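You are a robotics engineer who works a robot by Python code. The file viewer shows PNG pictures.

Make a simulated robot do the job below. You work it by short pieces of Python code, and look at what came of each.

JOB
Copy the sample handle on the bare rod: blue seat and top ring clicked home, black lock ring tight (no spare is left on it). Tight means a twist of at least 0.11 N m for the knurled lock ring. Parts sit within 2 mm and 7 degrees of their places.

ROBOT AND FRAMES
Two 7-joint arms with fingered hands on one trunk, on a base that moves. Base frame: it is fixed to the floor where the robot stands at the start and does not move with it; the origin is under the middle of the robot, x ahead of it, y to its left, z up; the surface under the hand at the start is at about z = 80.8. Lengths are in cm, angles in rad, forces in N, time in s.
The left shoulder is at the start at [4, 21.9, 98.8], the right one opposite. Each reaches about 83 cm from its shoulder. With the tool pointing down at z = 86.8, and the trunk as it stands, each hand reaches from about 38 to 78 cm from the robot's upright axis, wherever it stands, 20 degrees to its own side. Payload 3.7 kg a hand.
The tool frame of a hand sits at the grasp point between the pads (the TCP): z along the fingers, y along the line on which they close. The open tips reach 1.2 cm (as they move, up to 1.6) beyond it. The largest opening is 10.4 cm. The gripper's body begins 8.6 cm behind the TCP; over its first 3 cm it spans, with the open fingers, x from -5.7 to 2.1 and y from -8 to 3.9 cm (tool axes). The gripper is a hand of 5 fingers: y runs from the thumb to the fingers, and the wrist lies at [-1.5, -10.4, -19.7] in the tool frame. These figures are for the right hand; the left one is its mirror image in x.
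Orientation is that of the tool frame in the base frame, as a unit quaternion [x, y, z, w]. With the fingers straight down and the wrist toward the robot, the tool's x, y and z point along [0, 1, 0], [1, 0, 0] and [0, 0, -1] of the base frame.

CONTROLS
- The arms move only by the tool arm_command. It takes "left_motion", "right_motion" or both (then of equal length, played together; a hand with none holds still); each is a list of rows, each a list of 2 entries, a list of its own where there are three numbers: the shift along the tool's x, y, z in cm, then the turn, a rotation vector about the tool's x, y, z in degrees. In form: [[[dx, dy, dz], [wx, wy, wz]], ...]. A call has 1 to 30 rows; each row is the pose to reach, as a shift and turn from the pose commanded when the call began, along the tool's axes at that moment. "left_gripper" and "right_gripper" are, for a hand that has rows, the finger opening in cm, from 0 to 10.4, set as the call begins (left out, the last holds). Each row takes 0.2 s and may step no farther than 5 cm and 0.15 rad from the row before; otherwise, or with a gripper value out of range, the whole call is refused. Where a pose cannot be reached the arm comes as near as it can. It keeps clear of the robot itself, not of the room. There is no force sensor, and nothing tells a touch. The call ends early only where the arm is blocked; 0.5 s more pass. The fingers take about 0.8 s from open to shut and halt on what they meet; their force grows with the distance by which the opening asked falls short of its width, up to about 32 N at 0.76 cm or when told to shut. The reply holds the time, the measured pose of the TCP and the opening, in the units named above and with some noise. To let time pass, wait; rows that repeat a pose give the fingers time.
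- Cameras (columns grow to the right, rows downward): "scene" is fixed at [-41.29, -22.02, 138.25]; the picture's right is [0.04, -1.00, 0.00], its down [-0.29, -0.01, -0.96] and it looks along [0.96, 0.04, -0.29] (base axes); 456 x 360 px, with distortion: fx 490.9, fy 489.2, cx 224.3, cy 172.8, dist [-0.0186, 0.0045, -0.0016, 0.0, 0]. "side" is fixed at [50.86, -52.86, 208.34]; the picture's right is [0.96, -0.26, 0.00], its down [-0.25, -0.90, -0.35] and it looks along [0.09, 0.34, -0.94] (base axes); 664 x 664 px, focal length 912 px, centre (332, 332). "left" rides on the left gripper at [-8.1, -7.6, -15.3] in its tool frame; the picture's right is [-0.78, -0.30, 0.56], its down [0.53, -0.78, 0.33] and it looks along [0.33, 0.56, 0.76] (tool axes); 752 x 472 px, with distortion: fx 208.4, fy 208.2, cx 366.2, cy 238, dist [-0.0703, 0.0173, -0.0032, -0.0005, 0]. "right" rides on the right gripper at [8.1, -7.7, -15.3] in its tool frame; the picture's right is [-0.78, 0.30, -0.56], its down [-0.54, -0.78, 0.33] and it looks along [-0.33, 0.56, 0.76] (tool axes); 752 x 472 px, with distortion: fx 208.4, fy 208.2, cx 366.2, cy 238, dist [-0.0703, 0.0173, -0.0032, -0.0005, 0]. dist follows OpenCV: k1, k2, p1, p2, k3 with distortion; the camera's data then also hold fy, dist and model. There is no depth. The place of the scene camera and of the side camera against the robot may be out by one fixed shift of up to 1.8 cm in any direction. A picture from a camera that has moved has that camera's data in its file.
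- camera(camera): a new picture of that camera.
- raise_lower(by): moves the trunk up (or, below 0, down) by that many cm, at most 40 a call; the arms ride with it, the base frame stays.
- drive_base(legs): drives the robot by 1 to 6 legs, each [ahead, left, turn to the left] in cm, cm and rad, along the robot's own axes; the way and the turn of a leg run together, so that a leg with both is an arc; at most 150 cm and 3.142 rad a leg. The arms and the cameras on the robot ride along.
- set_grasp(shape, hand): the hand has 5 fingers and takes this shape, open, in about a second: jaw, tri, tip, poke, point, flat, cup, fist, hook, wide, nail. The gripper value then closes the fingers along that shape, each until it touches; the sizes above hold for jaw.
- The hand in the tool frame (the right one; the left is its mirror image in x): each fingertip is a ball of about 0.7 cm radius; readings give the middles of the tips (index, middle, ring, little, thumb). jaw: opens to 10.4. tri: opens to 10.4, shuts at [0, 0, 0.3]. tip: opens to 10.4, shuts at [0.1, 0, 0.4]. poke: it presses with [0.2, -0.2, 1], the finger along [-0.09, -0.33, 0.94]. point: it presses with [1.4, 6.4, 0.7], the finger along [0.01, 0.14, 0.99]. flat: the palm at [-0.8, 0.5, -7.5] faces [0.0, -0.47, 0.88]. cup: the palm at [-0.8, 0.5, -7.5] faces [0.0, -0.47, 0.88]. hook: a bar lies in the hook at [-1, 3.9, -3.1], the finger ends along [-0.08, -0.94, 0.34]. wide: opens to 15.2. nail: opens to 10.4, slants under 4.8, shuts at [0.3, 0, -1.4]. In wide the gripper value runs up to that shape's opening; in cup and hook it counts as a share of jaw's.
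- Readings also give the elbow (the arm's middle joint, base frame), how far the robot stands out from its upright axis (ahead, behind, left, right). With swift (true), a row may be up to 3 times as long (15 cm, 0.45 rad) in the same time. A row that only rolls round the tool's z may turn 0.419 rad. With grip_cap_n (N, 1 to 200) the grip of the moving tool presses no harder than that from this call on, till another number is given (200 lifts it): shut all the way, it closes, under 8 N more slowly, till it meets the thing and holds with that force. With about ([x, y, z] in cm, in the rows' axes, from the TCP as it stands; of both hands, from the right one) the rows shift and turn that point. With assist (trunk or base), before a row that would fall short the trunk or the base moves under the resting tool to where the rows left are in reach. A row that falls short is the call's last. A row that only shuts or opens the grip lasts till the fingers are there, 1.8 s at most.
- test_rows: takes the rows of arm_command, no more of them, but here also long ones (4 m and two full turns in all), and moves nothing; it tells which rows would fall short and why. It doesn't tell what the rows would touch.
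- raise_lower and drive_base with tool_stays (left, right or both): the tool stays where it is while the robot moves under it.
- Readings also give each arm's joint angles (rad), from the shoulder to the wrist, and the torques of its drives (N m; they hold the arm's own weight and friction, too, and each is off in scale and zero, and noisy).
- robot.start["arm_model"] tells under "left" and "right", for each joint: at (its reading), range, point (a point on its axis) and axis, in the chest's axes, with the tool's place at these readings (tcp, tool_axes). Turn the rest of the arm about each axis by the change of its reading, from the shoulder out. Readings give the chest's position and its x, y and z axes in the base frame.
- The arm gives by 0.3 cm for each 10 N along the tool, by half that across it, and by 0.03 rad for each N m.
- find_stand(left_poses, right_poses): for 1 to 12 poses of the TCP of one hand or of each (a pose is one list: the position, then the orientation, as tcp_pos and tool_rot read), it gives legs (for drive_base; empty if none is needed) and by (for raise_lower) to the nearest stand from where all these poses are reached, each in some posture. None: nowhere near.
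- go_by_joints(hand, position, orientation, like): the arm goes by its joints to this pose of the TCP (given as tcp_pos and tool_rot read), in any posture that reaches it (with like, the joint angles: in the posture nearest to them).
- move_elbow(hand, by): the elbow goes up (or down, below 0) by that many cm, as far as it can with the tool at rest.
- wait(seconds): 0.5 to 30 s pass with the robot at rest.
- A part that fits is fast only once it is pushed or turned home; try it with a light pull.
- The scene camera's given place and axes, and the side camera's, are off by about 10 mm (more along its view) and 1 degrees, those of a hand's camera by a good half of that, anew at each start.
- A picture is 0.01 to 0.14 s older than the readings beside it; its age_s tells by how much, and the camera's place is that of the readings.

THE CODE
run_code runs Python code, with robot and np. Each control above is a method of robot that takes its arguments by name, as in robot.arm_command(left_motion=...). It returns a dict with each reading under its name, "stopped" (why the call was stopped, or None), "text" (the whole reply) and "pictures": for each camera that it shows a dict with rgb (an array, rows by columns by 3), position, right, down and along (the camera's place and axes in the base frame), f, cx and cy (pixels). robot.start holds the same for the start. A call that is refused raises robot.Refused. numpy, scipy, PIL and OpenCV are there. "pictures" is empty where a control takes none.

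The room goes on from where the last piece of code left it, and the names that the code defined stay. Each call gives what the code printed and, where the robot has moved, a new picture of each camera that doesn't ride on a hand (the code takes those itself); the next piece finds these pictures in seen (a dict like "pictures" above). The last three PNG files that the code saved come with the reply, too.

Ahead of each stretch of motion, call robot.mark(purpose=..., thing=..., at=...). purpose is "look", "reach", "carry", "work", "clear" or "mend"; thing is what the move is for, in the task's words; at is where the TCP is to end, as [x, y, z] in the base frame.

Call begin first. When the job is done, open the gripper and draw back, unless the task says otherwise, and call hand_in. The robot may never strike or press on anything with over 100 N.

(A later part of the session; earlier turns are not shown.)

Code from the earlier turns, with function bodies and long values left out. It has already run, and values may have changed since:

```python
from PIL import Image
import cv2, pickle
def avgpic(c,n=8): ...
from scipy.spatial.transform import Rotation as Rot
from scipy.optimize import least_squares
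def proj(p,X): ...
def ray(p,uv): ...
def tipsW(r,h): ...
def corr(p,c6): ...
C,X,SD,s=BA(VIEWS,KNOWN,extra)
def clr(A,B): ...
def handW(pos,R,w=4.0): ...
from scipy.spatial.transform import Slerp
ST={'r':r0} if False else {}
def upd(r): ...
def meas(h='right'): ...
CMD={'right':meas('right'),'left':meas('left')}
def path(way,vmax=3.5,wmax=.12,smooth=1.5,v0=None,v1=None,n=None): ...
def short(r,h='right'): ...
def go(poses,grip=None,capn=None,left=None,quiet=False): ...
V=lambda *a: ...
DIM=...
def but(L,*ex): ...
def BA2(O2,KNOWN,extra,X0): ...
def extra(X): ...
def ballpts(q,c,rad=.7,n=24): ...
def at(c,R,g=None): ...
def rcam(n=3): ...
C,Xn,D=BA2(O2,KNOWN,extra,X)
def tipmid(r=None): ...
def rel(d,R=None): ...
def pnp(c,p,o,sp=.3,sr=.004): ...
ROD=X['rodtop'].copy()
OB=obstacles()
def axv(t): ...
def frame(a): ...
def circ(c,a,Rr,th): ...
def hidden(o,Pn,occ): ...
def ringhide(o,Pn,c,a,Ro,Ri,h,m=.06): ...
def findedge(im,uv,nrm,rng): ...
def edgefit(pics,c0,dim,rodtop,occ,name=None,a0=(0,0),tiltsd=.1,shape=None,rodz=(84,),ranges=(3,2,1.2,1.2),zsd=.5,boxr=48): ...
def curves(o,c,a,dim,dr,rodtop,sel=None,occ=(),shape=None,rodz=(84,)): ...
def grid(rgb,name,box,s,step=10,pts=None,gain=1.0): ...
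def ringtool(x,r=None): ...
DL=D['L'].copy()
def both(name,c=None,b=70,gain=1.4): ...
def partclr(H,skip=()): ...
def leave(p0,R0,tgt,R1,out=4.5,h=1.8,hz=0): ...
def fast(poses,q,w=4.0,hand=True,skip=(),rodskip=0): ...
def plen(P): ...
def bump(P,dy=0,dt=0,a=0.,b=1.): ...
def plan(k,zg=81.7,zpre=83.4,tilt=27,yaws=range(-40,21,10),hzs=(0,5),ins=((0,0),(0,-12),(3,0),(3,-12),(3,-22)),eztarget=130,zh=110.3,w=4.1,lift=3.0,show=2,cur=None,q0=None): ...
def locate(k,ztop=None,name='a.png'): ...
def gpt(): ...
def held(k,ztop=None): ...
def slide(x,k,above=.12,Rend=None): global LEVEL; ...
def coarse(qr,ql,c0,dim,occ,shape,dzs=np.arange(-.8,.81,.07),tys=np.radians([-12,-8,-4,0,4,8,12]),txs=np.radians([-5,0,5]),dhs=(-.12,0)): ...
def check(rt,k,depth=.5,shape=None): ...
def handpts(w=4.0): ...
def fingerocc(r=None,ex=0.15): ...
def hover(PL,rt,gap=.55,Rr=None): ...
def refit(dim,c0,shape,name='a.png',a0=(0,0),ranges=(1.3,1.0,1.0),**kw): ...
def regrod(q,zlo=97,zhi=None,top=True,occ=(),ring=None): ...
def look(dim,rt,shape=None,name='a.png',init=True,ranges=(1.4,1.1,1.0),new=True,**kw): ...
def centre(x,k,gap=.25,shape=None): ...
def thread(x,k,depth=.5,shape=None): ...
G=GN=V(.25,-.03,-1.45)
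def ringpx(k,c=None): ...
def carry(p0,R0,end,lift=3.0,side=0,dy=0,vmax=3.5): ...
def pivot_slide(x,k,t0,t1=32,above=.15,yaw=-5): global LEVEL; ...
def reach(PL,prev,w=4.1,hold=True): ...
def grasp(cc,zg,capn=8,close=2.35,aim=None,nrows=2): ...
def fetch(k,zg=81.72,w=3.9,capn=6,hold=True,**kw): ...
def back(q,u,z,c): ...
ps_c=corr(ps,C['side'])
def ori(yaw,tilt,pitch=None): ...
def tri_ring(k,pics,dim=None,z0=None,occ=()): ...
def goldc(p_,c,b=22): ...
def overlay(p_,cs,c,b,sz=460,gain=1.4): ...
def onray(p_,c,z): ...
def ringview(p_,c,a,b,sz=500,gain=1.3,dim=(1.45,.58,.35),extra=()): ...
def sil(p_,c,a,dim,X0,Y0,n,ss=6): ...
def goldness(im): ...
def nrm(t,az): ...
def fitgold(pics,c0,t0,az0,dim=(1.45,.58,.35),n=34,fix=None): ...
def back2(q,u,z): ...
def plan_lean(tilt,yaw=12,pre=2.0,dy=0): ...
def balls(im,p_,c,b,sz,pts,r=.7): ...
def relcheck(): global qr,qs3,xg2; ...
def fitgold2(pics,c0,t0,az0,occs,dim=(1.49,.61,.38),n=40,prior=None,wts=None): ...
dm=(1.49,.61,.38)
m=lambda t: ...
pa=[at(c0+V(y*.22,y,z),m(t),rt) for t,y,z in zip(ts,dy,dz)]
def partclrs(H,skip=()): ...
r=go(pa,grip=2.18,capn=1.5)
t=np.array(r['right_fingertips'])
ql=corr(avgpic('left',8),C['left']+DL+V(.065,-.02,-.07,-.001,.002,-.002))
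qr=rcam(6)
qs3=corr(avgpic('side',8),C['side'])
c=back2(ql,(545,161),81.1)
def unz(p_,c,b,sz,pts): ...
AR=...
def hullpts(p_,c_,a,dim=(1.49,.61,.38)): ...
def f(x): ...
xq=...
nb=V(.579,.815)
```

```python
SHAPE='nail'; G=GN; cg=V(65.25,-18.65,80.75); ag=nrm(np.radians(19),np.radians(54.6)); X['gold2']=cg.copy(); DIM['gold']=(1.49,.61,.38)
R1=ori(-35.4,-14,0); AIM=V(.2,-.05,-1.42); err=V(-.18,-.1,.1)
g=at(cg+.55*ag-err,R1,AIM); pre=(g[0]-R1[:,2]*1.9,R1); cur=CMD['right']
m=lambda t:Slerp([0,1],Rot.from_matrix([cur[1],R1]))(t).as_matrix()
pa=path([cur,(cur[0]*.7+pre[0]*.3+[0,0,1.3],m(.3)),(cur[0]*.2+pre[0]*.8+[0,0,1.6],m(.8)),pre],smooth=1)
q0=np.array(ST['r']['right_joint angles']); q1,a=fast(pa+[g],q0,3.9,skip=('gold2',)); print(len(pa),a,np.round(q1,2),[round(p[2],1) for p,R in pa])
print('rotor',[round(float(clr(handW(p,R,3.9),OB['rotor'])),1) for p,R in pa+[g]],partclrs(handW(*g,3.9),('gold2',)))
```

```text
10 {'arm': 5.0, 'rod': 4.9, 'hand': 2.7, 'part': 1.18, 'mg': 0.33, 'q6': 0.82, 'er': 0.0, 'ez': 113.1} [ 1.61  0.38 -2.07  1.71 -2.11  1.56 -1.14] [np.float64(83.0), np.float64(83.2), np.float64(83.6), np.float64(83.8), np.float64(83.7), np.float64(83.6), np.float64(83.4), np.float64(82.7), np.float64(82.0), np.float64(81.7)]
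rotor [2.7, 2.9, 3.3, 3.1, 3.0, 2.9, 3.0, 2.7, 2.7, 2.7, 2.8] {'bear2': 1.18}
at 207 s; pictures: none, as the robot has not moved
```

```python
robot.mark(purpose='mend',thing='gold ring',at=np.round(g[0],1).tolist())
r=upd(robot.set_grasp(shape='nail',hand='right'))
r=go(pa,grip=3.9,capn=30)
def goldcheck(c0,t0,az0,pics=('r','l'),name='a.png',b=40):
    global qr,ql,qs3
    qr=rcam(6); ql=corr(avgpic('left',6),C['left']+DL+V(.065,-.02,-.07,-.001,.002,-.002)); qs3=corr(avgpic('side',6),C['side']); p,R=meas(); Tw=tipsW(ST['r'],'right')[[0,4]]
    P_=[dict(r=qr,l=ql,s=qs3)[k] for k in pics]
    z=fitgold2(P_,c0,t0,az0,[()]*len(P_)); a=nrm(*z[3:]); print(z[:3],np.degrees(z[3:]),'in tool',R.T@(z[:3]-p),R.T@a,'tips above ring plane',(Tw-z[:3])@a)
    Image.fromarray(np.concatenate([balls(ringview(q_,z[:3],a,b_,500,dim=DIM['gold'],extra=Tw),q_,z[:3],b_,500,Tw) for q_,b_ in ((qr,b),(ql,20),(qs3,30))],1)).save(name)
    return z
z=goldcheck(cg,np.radians(19),np.radians(55))
```

```text
t 210.3 stop None tcp [ 65.43 -18.38  81.7 ] err [-0.099  0.117  0.016] rot [-0.1   0.17 -0.03] w 3.89 elbow [50.91, -34.91, 114.26] chest z 112.68
   q [1.651, 0.375, -2.051, 1.737, -2.073, 1.595, -1.152] tq [15.27, -0.31, 4.91, 0.61, -0.58, 0.32, -0.03] tips [0.12, 2.56, -1.27] [0.07, -2.78, -1.47]
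[ 65.183 -17.238  82.599] [73.022 31.351] in tool [ 0.543 -0.864 -1.064] [ 0.781  0.377 -0.499] tips above ring plane [ 1.062 -0.888]
at 210 s; pictures: scene, side, a.png
```

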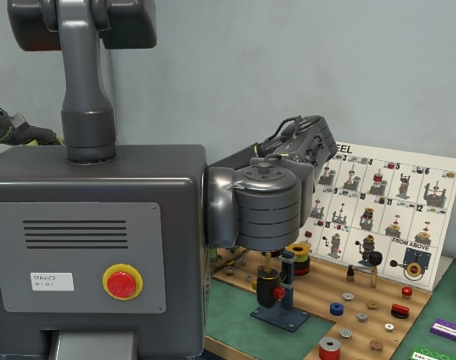

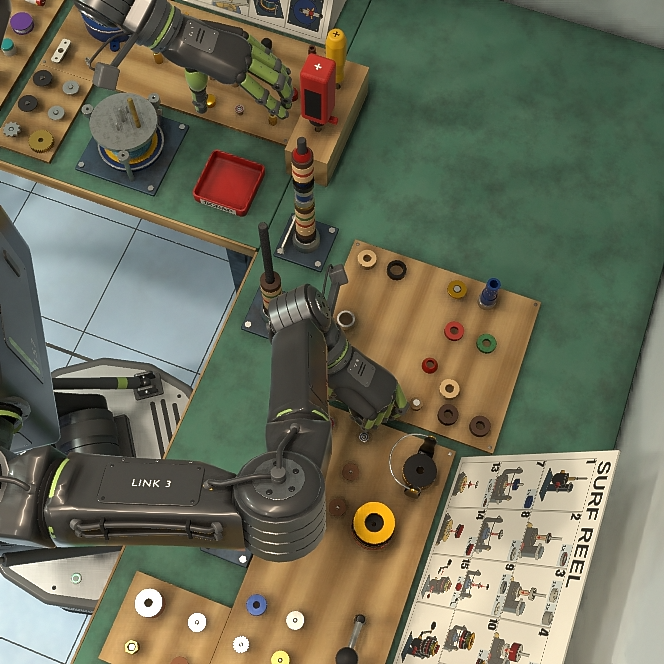

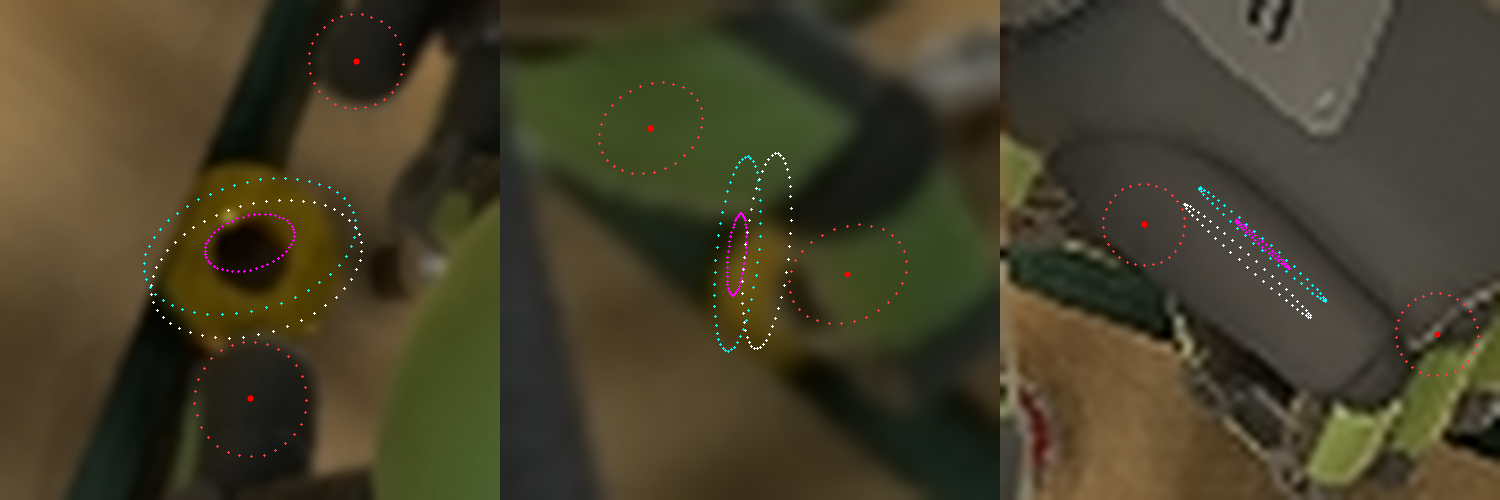

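```python
z=fitgold2([qr],cg,np.radians(19),np.radians(55),[()]); print(z[:3],np.degrees(z[3:]))
Image.fromarray(balls(ringview(qr,z[:3],nrm(*z[3:]),45,900,gain=2,dim=DIM['gold']),qr,z[:3],45,900,tipsW(ST['r'],'right')[[0,4]])).save('a.png')
o=qr['position']
for zz in (80.6,80.75,80.9,81.05):
    cc=onray(qr,z[:3],zz); print(cc,(cc[:2]-X['scNR'][:2])@nb,np.sqrt((f(np.r_[cc,z[3:]])**2).mean()))
```

```text
[ 65.012 -20.527  79.322] [33.202 74.624]
[ 65.068 -19.236  80.6  ] -2.4786051662924513 3.273810152973175
[ 65.074 -19.085  80.75 ] -2.3513689419048096 2.624139788070985
[ 65.081 -18.933  80.9  ] -2.224132717517169 2.0072555674140586
[ 65.087 -18.782  81.05 ] -2.096896493129536 1.5135208016559023
at 210 s; pictures: a.png
```

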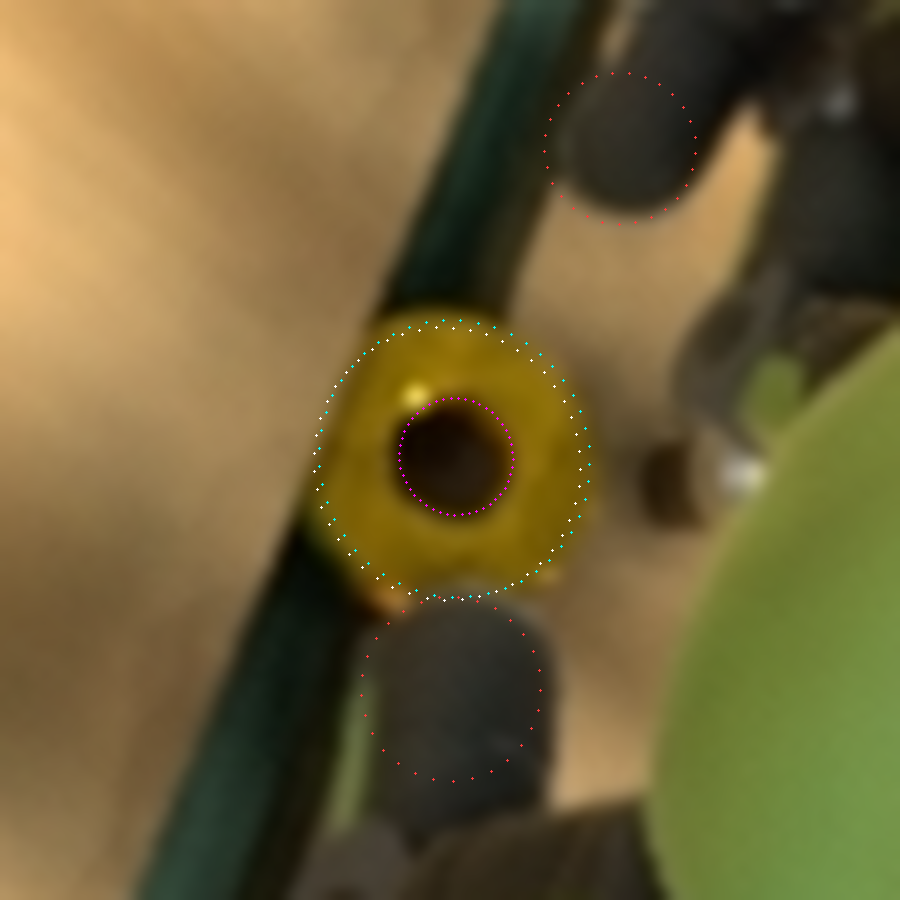

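```python
c_=z[:3].copy(); U=lambda pts:unz(qr,c_,45,900,pts)
AR2=AR+[(qr,U([(400,312),(450,303),(510,320),(560,358),(592,415),(603,480),(585,550),(560,580),(385,607),(340,570),(308,520)]))]
hole=U([(390,450),(410,412),(455,398),(500,425),(514,470),(495,508),(455,518),(410,497)])
def f2(x):
    a=nrm(x[3],x[4]); r=[cv2.pointPolygonTest(hullpts(p_,x[:3],a),(float(u[0]),float(u[1])),True) for p_,U_ in AR2 for u in U_]
    hp=cv2.convexHull(proj(qr,circ(x[:3]+.05*a,a,.6,np.linspace(0,6.28,60))).astype(np.float32))
    r+=[cv2.pointPolygonTest(hp,(float(u[0]),float(u[1])),True) for u in hole]
    return np.r_[r,(x[4]-np.radians(54.6))/.05]
s=least_squares(f2,[65.2,-18.7,80.9,.35,.95],jac=lambda x:np.stack([(f2(x+e*.02)-f2(x-e*.02))/.04 for e in np.eye(5)],1)); z=s.x; print(z[:3],np.degrees(z[3:]),np.sqrt((s.fun**2).mean()),(z[:2]-X['scNR'][:2])@nb)
for nm,pts in (('handle edge',[(490,10),(385,290),(290,510),(140,880)]),('reel edge',[(548,215),(512,300),(610,40)])):
    print(nm,[round(float((back2(qr,u,80.66)[:2]-X['scNR'][:2])@nb),2) for u in U(pts)])
for zz in (79.8,80,80.2): print('reel foot at',zz,[round(float((back2(qr,u,zz)[:2]-X['scNR'][:2])@nb),2) for u in U([(470,285),(500,205),(560,50)])])
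Image.fromarray(np.concatenate([ringview(qr,z[:3],nrm(*z[3:]),25,500,gain=2,dim=dm)]+[ringview(p_,z[:3],nrm(*z[3:]),b,500,dim=dm) for (p_,_),b in zip(AR[:2],(20,30))],1)).save('a.png')
```

```text
[ 65.121 -18.7    81.081] [34.42  53.954] 0.5917177014246972 -2.01027552120417
handle edge [-0.81, -0.91, -0.84, -0.85]
reel edge [-2.51, -2.44, -2.49]
reel foot at 79.8 [-2.55, -2.55, -2.57]
reel foot at 80 [-2.39, -2.39, -2.41]
reel foot at 80.2 [-2.23, -2.23, -2.24]
at 210 s; pictures: a.png
```

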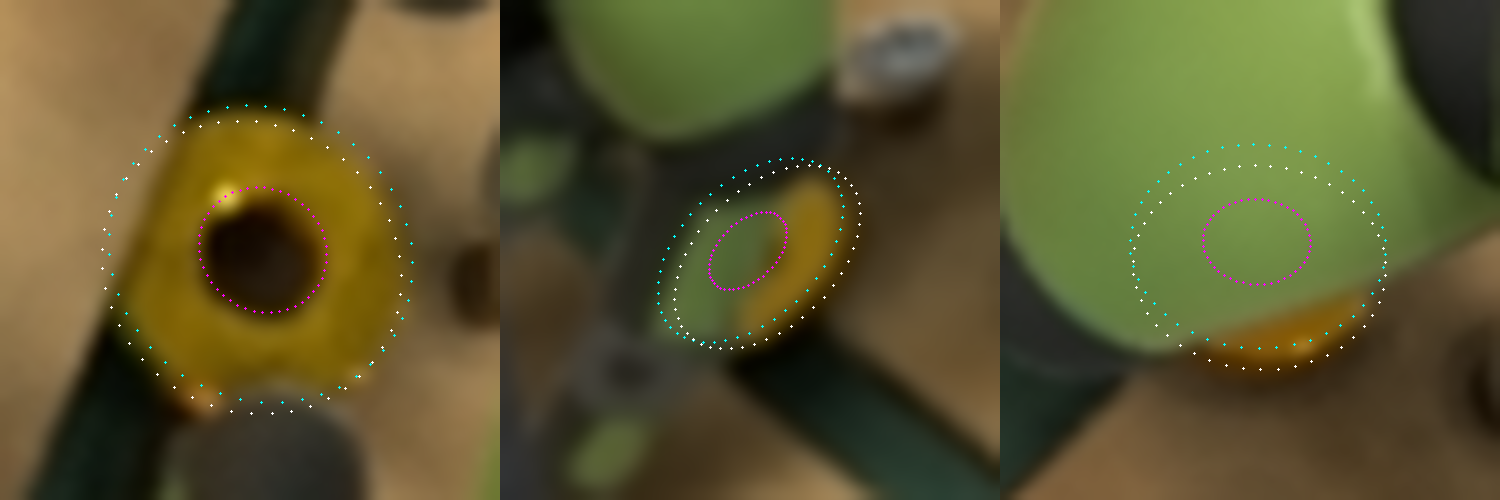

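```python
print(C['right'])
p,R=meas()
for i in range(4):
    rr=robot.camera(camera='right'); pc_=rr['pictures']['right']; print(np.round(pc_['position'],2),np.round(R.T@(np.array(pc_['position'])-p),2),np.round(R.T@np.array(pc_['along']),3),rr.get('right_tcp_pos'))
```

```text
[ 0.391 -0.03  -0.243 -0.006  0.004  0.008]
[65.75 -4.55 94.61] [  7.95  -7.77 -15.31] [-0.336  0.556  0.76 ] None
[65.75 -4.55 94.61] [  7.95  -7.77 -15.31] [-0.336  0.556  0.76 ] None
[65.75 -4.55 94.61] [  7.95  -7.77 -15.31] [-0.336  0.556  0.76 ] None
[65.75 -4.55 94.61] [  7.95  -7.77 -15.31] [-0.336  0.556  0.76 ] None
at 210 s; pictures: none, as the robot has not moved
```

```python
MOUNT=V(8.1,-7.7,-15.3)
def meas2():
    pc_=robot.camera(camera='right')['pictures']['right']; _,R=meas(); return np.array(pc_['position'])-R@MOUNT,R
def intool(q,u,zt,pR=None):
    p,R=pR or meas2(); o=R.T@(q['position']-p); d=R.T@ray(q,np.array(u,float))[0]; return o+d*(zt-o[2])/d[2]
pR=meas2(); print(pR[0]-meas()[0])
ui,ut=U([(627,145),(460,693)]); print(ui,ut,intool(qr,ui,-1.38,pR),intool(qr,ut,-1.47,pR))
uh=U([(452,458)])[0]
for zz in (80.75,80.9,81.05):
    cc=back2(qr,uh,zz); print(cc,pR[1].T@(cc-pR[0]))
# board height in this picture from two known things on the boards
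for k,dm_ in (('silver',None),('cone',None),('lock',None),('corkA',None),('red1',None)):
    try: print(k,tri_ring(k,[(qr,fingerocc()),(ps_c,())])[0])
    except Exception as e: print(k,e)
```

```text
[-0.146 -0.077  0.05 ]
[377.2 248. ] [360.5 302.8] [ 0.284  2.625 -1.38 ] [ 0.145 -2.71  -1.47 ]
[ 65.085 -19.074  80.75 ] [-0.354  0.197  1.121]
[ 65.091 -18.922  80.9  ] [-0.268  0.114  0.944]
[ 65.098 -18.771  81.05 ] [-0.182  0.031  0.768]
silver [66.79  -4.299 82.059]
cone [ 76.929 -14.248  81.795]
lock [75.27   2.088 86.39 ]
corkA [70.484  2.296 88.203]
red1 [ 81.992 -10.029  81.512]
at 210 s; pictures: none, as the robot has not moved
```

```python
cg=V(65.09,-18.89,80.93); ag=nrm(np.radians(29),np.radians(54.6)); AIM=V(.215,-.04,-1.43)
R1=ori(-35.4,-25,0); err=pR[0]-CMD['right'][0]; print(err)
g=at(cg+.36*ag-err,R1,AIM); cur=CMD['right']; m=lambda t:Slerp([0,1],Rot.from_matrix([cur[1],R1]))(t).as_matrix()
a0=cur[0]+cur[1]@AIM; a1=g[0]+R1@AIM
pa=[at(a0*.8+.2*a1+[.05,.07,0],m(.35),AIM),at(a1+ag*.95,m(.85),AIM),at(a1+ag*.45,R1,AIM),at(a1+ag*.15,R1,AIM),g]
q1,a=fast(pa,np.array(ST['r']['right_joint angles']),3.9,skip=('gold2',)); print(a,partclrs(handW(*g,3.9),('gold2',)))
assert a['arm']>2.5
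tq0=ST['r']['right_joint torques']; r=go(pa); print(tq0)
def holeview(zt,name='a.png',gain=2):
    global qr,pR
    qr=rcam(6); pR=meas2(); p,R=pR; c=p+R@V(.2,-.04,zt); Tw=[p+R@v for v in (V(.284,2.625,-1.38),V(.145,-2.71,-1.47))]
    im=ringview(qr,c,ag,45,900,gain=gain,dim=DIM['gold'],extra=Tw); Image.fromarray(im).save(name); print('err',p-CMD['right'][0]); return c
c_=holeview(-.93)
```

```text
[-0.245  0.04   0.066]
{'arm': 3.3, 'rod': 7.0, 'hand': 2.8, 'part': 1.27, 'mg': 0.34, 'q6': 1.62, 'er': 0.0, 'ez': 112.9} {}
t 211.7 stop None tcp [ 64.8  -19.49  80.2 ] err [-0.206 -0.028  0.226] rot [-0.01 -0.16  0.08] w 4.0 elbow [51.58, -31.62, 113.3] chest z 112.68
   q [1.614, 0.274, -2.096, 1.599, -2.011, 1.67, -1.264] tq [13.89, 0.25, 4.01, 0.16, -0.23, 0.31, 0.0] tips [0.14, 2.62, -1.35] [0.06, -2.74, -1.54]
[15.27, -0.31, 4.91, 0.61, -0.58, 0.32, -0.03]
err [-0.077  0.204  0.13 ]
at 212 s; pictures: scene, side, a.png
```

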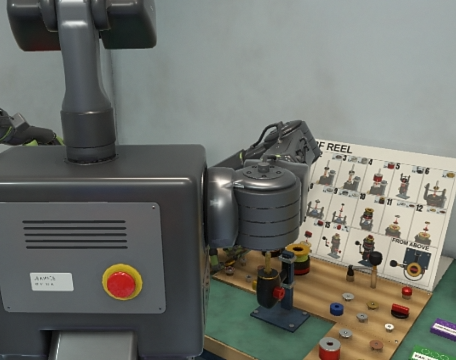

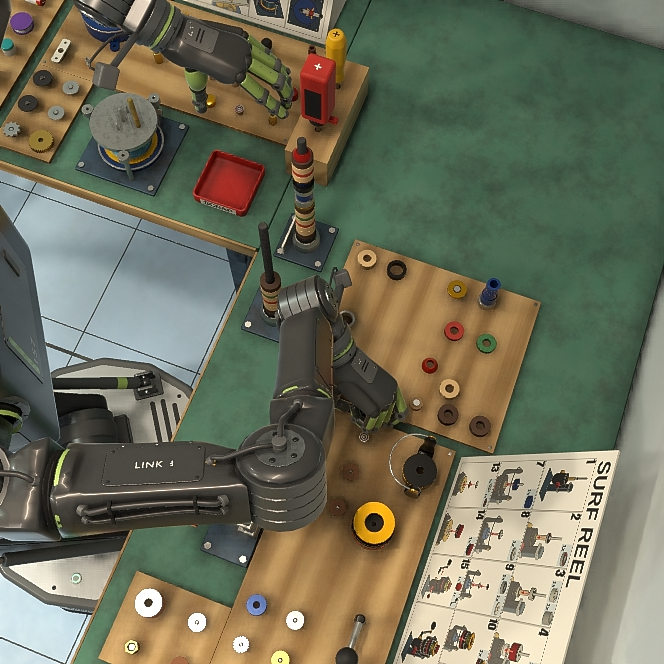

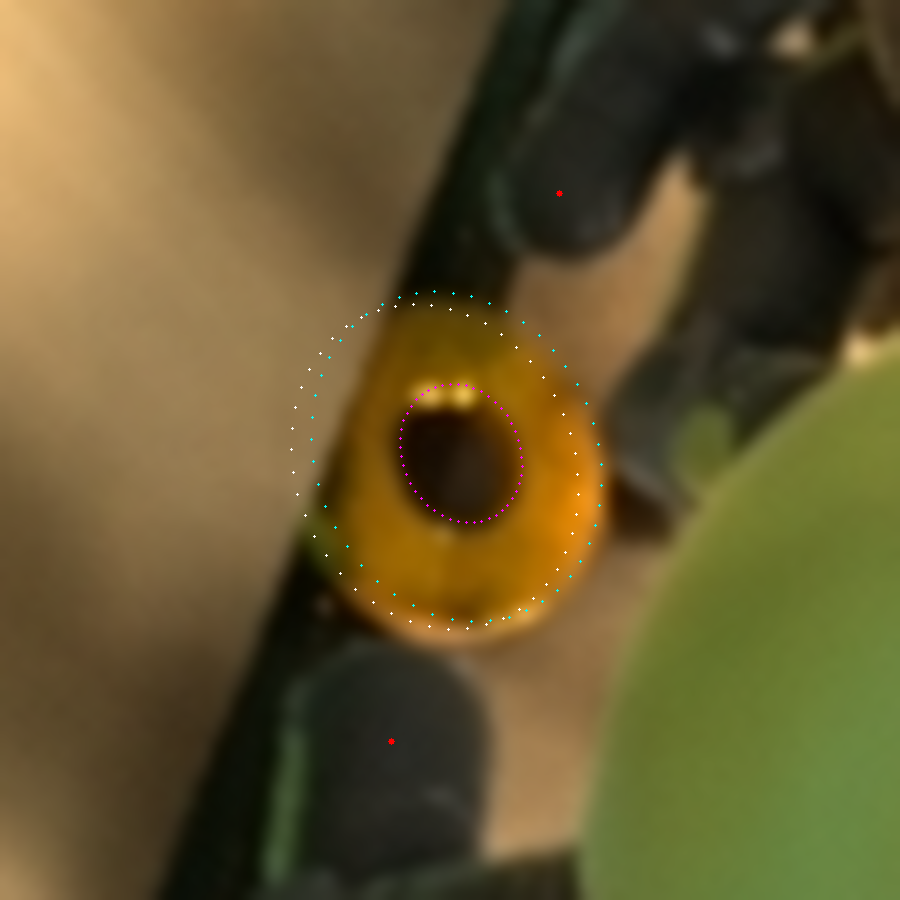

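```python
r=go([CMD['right']]*4,grip=1.7,capn=5); t=np.array(r['right_fingertips']); print('gap',np.linalg.norm(t[0]-t[4]))
c_=holeview(-.93); pA=qr
```

```text
t 213.2 stop None tcp [ 64.8  -19.4   80.31] err [-0.206  0.062  0.336] rot [ 0.    0.07 -0.01] w 2.43 elbow [51.51, -31.67, 113.11] chest z 112.68
   q [1.614, 0.276, -2.096, 1.6, -2.009, 1.672, -1.264] tq [14.45, 0.26, 3.95, 0.38, -0.47, 0.33, 0.03] tips [0.3, 1.9, -1.4] [0.18, -2.07, -1.53]
gap 3.973940110268397
err [-0.175  0.168  0.164]
at 213 s; pictures: scene, side, a.png
```

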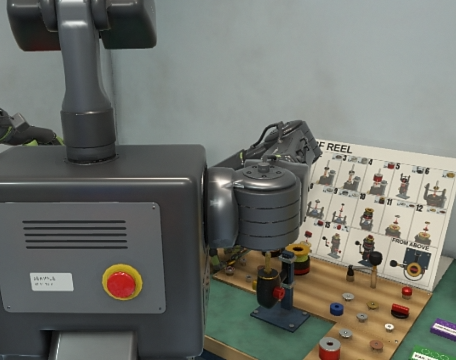

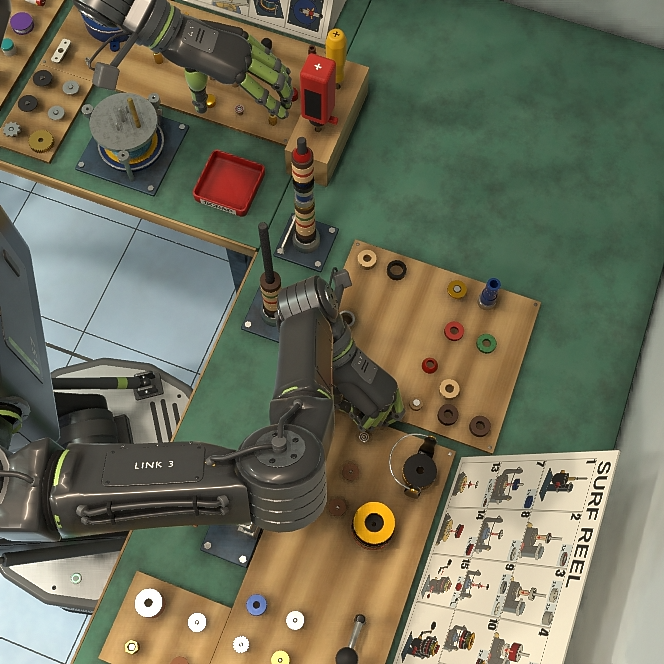

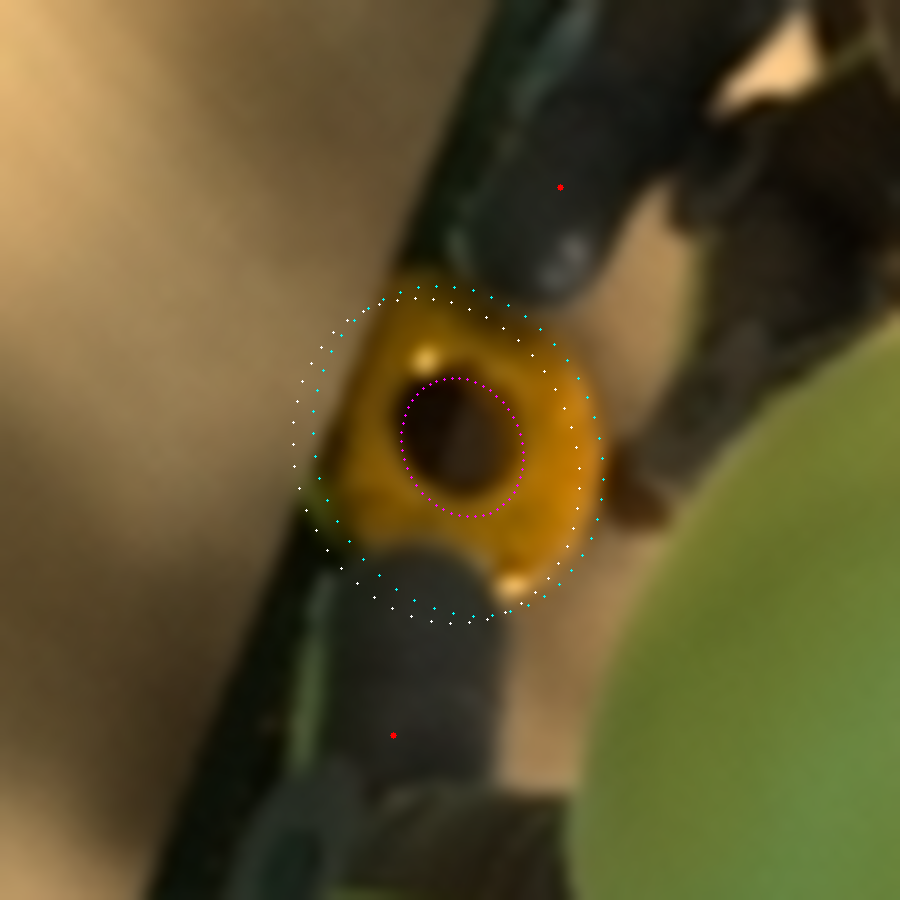

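```python
rt=V(.2,-.0,-.95); p0,R0=CMD['right']; c0=p0+R0@rt; R1=ori(-22,4,0); m=lambda t:Slerp([0,1],Rot.from_matrix([R0,R1]))(t).as_matrix(); n3=V(*nb,0)
pa=[at(c0+n3*y+V(0,0,z_),m(t),rt) for t,y,z_ in zip([0,0,.12,.35,.6,.82,.95,1],[.15,.3,.8,1.9,3.2,4.3,4.9,5.1],[.6,1.3,1.8,2.0,2.0,2.0,2.0,2.0])]
q1,a=fast(pa,np.array(ST['r']['right_joint angles']),2.4,skip=('gold2',)); print(a); assert a['arm']>2.5 and a['part']>.5
robot.mark(purpose='carry',thing='gold ring',at=[56.9,-.2,93.6])
r=go(pa); t=np.array(r['right_fingertips']); print('gap',np.linalg.norm(t[0]-t[4])); ag=V(0,0,1.)
c_=holeview(-.93,gain=1.5); pB_=qr; both('b.png',b=30)
```

```text
{'arm': 3.3, 'rod': 5.4, 'hand': 3.3, 'part': 1.44, 'mg': 0.33, 'q6': 1.26, 'er': 0.0, 'ez': 113.6}
t 215.3 stop None tcp [ 68.15 -14.89  81.97] err [-0.096  0.064  0.181] rot [ 0.27 -0.1   0.05] w 2.11 elbow [48.95, -39.29, 114.0] chest z 112.68
   q [1.63, 0.527, -2.019, 1.854, -2.327, 1.267, -1.154] tq [13.88, -0.75, 5.57, 1.16, -0.79, 0.01, 0.03] tips [0.18, 1.79, -1.27] [0.15, -1.93, -1.44]
gap 3.724003222340174
err [-0.038  0.007 -0.003]
at 215 s; pictures: scene, side, a.png, b.png
```

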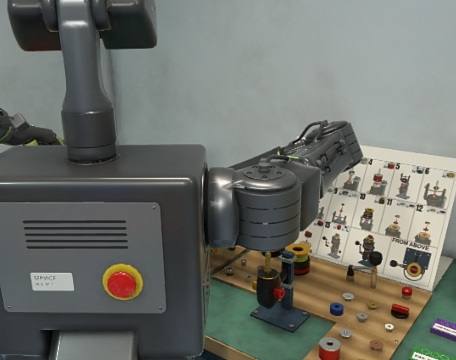

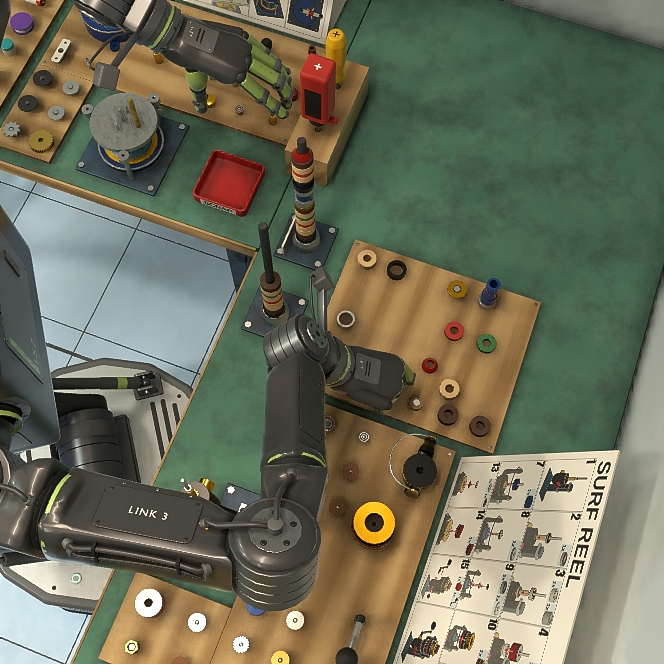

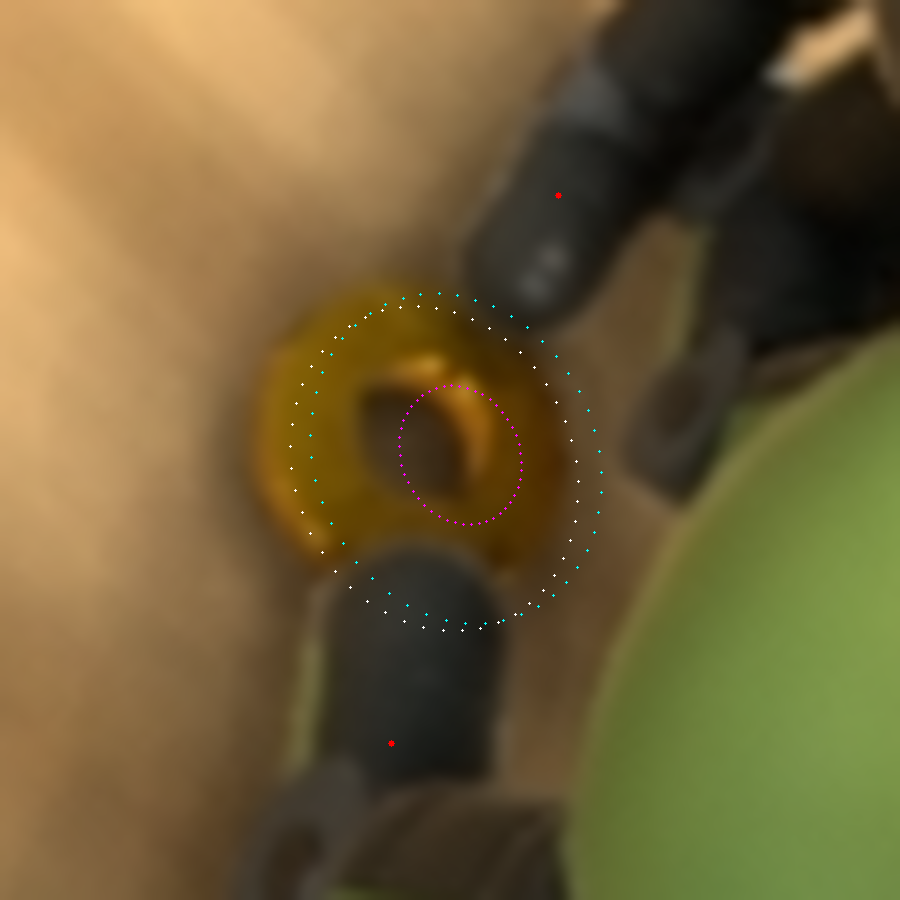

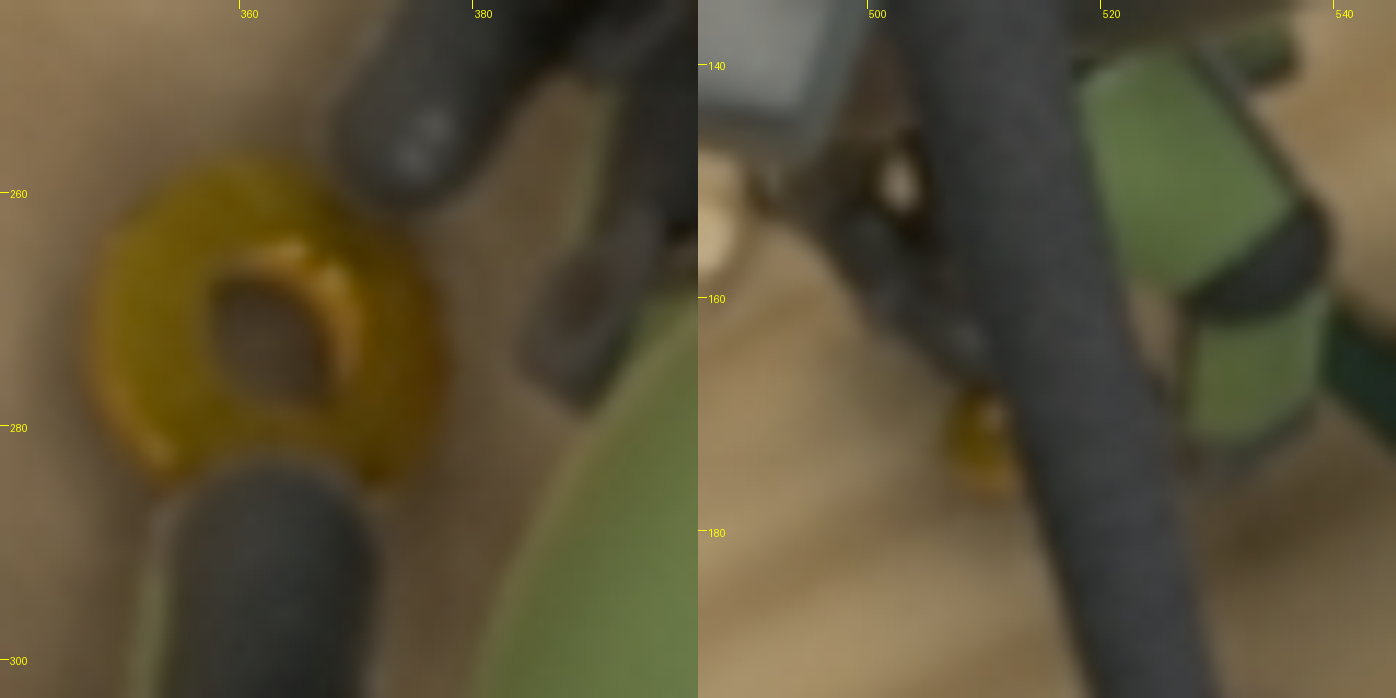

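```python
robot.mark(purpose='mend',thing='gold ring',at=np.round(CMD['right'][0]-[0,0,1.3],1).tolist())
r=go([rel([0,0,-z_]) for z_ in (.4,.9,1.2,1.3)],capn=3); t=np.array(r['right_fingertips']); print('gap',np.linalg.norm(t[0]-t[4]))
pC_=rcam(6)
def strip(ps_,u=(364,272),b=26,sz=460,gain=1.5):
    return np.concatenate([np.clip(cv2.resize(np.asarray(p_['rgb'],float)[u[1]-b:u[1]+b,u[0]-b:u[0]+b],(sz,sz),interpolation=cv2.INTER_LANCZOS4)*gain,0,255).astype(np.uint8) for p_ in ps_],1)
im=strip([pA,pB_,pC_]); im[::46]=(im[::46]*.6+100).astype(np.uint8); im[:,::46]=(im[:,::46]*.6+100).astype(np.uint8); Image.fromarray(im).save('a.png')
```

```text
t 216.2 stop None tcp [ 68.02 -14.91  80.67] err [-0.226  0.044  0.181] rot [ 0.21 -0.01  0.15] w 2.11 elbow [49.1, -39.36, 112.87] chest z 112.68
   q [1.606, 0.522, -2.032, 1.841, -2.354, 1.255, -1.14] tq [14.47, -0.91, 5.64, 0.54, -0.69, 0.03, 0.0] tips [0.18, 1.79, -1.27] [0.15, -1.93, -1.44]
gap 3.724003222340174
at 216 s; pictures: scene, side, a.png
```

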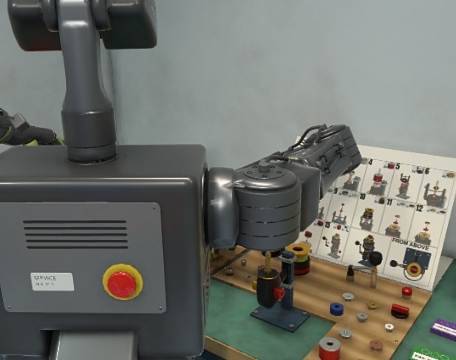

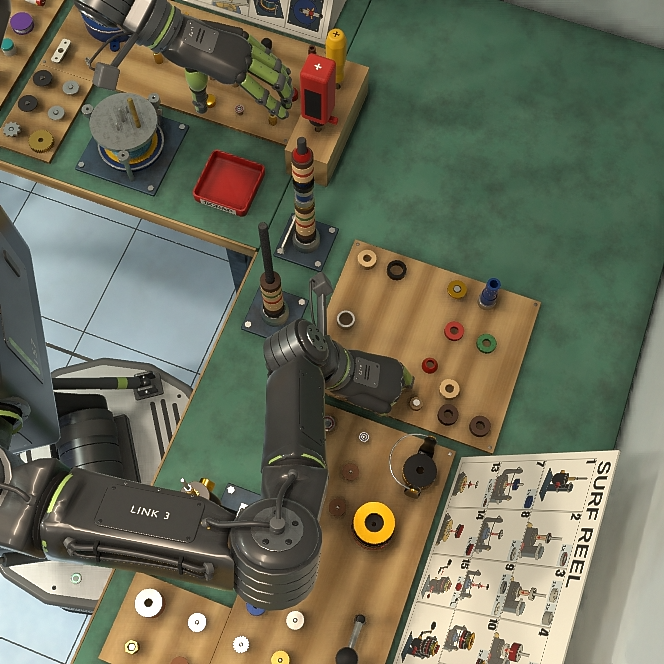

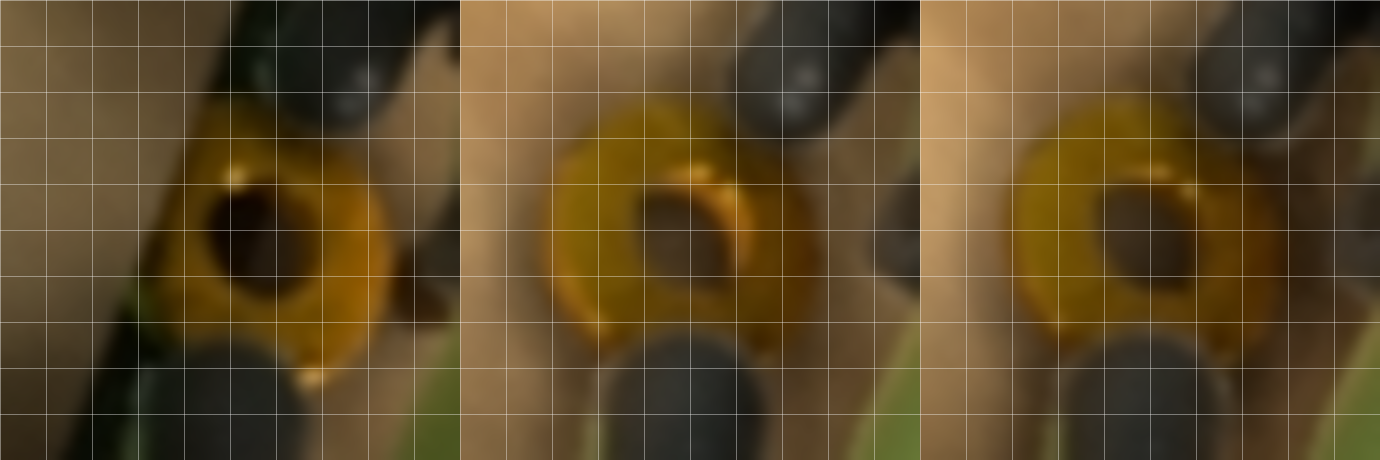

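```python
r=upd(robot.wait(seconds=2.0)); short(r); pD_=rcam(6)
im=strip([pB_,pC_,pD_]); im[::46]=(im[::46]*.6+100).astype(np.uint8); im[:,::46]=(im[:,::46]*.6+100).astype(np.uint8); Image.fromarray(im).save('a.png')
pR=meas2(); p,R=pR
for p_ in (pC_,pD_):
    z=fitgold2([p_],p+R@V(.3,0,-.7),.05,1.,[[[(357,282),(366,280),(373,286),(374,300),(354,300)],[(368,250),(369,260),(375,263),(382,258),(382,250)]]]); print(R.T@(z[:3]-p),R.T@nrm(*z[3:]),np.degrees(z[3:]))
ql=corr(avgpic('left',6),C['left']+DL+V(.065,-.02,-.07,-.001,.002,-.002))
Image.fromarray(np.concatenate([ringview(pD_,z[:3],nrm(*z[3:]),26,600,dim=dm),ringview(ql,z[:3],nrm(*z[3:]),22,600,dim=dm)],1)).save('b.png')
```

```text
t 218.2 stop None tcp [ 68.   -14.89  80.63] err [-0.246  0.064  0.141] rot [0.3  0.05 0.15] w 2.11 elbow [48.89, -39.53, 112.69] chest z 112.68
   q [1.604, 0.522, -2.032, 1.841, -2.354, 1.255, -1.138] tq [14.38, -0.75, 5.61, 0.83, -0.65, 0.13, -0.02] tips [0.18, 1.79, -1.27] [0.15, -1.93, -1.44]
[ 0.284  0.245 -0.401] [ 0.144  0.077 -0.987] [ 6.103 19.689]
[ 0.174  0.362 -0.108] [ 0.162  0.018 -0.987] [ 5.181 54.528]
at 218 s; pictures: scene, side, a.png, b.png
```

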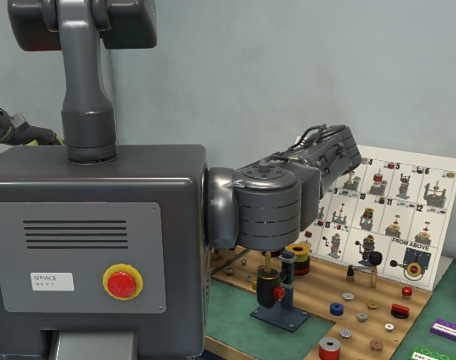

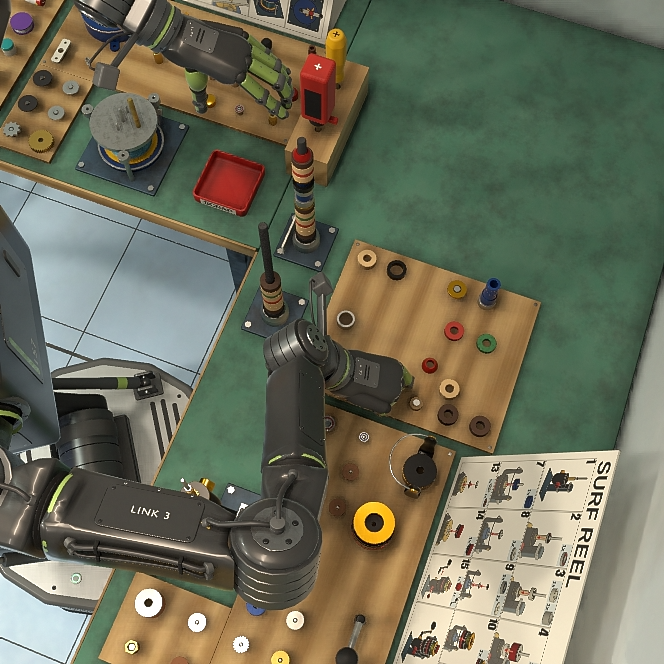

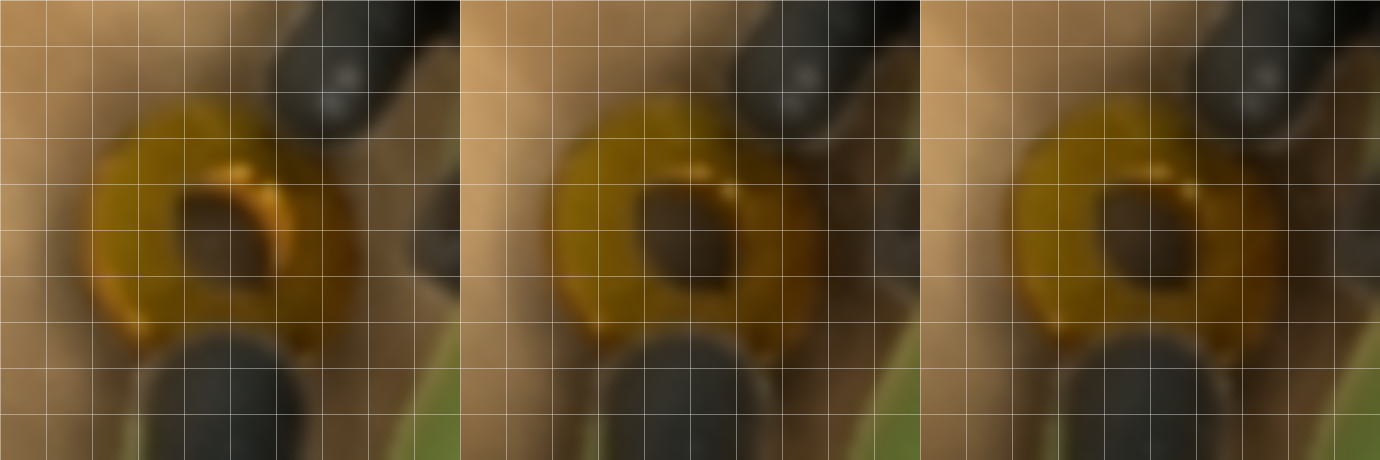

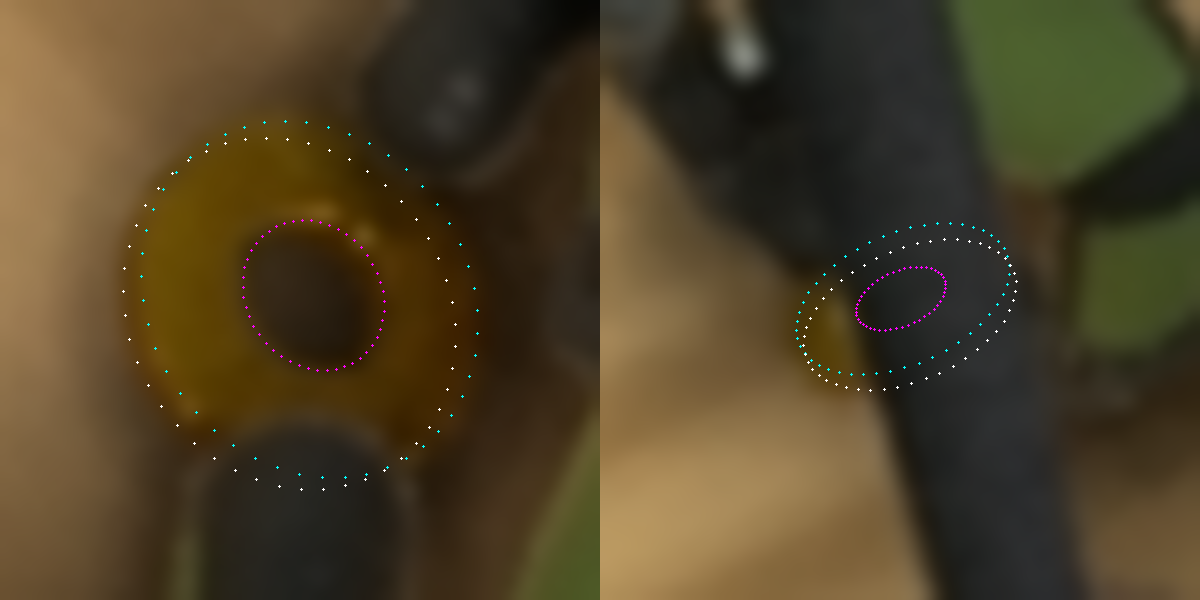

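```python
VC=2.8; rt=V(.42,.08,-.88)
q0=np.array(ST['r']['right_joint angles']); best=[]
for side,dy in ((0,0),(3,0),(3,8),(0,-8)):
    end=at(V(*ROD[:2],110.2),ori(-5,6),rt); pc=carry(*CMD['right'],end,side=side,dy=dy,lift=2.5); q1,b=fast(pc,q0,2.2,skip=('gold2',))
    sl=path([end,at(V(*ROD[:2],105.5),ori(-5,30),rt),at(V(*ROD[:2],93.7),ori(-5,30),rt)]); q2_,b2=fast(sl,q1,2.2,hand=False); print(side,dy,len(pc),b,b2['arm'],b2['ez'],b2['mg'])
```

```text
0 0 17 {'arm': 7.0, 'rod': 1.8, 'hand': 3.2, 'part': 3.83, 'mg': 0.44, 'q6': 1.26, 'er': 0.0, 'ez': 129.1} 6.7 114.8 0.22
3 0 17 {'arm': 7.2, 'rod': 3.2, 'hand': 3.2, 'part': 3.86, 'mg': 0.46, 'q6': 1.26, 'er': 0.0, 'ez': 129.6} 6.9 115.4 0.22
3 8 17 {'arm': 7.2, 'rod': 3.1, 'hand': 3.2, 'part': 3.86, 'mg': 0.47, 'q6': 1.26, 'er': 0.0, 'ez': 130.2} 7.2 116.1 0.22
0 -8 17 {'arm': 6.3, 'rod': 2.5, 'hand': 3.2, 'part': 3.83, 'mg': 0.39, 'q6': 1.26, 'er': 0.0, 'ez': 128.5} 6.4 114.1 0.22
at 218 s; pictures: none, as the robot has not moved
```

```python
PL=dict(k='gold2',tilt=6,side=3,dy=0,lift=2.5)
r=hover(PL,rt,gap=.8); pE_=rcam(6); im=strip([pD_,pE_]); Image.fromarray(im).save('a.png'); both('b.png',b=35)
```

```text
{'arm': 7.2, 'rod': 3.2, 'hand': 3.2, 'part': 3.86, 'mg': 0.46, 'q6': 1.26, 'er': 0.0, 'ez': 129.4} over top 2.3
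t 222.6 stop None tcp [ 56.78  -0.43 109.24] err [-0.154 -0.003  0.221] rot [0.18 0.25 0.06] w 1.65 elbow [46.31, -32.77, 129.56] chest z 112.66
   q [2.154, 0.309, -1.592, 1.974, -1.649, 1.525, -1.34] tq [11.36, 1.09, 4.89, -2.39, -0.74, -0.14, -0.06] tips [0.32, 1.6, -1.33] [0.14, -1.6, -1.58]
at 223 s; pictures: scene, side, a.png, b.png
```

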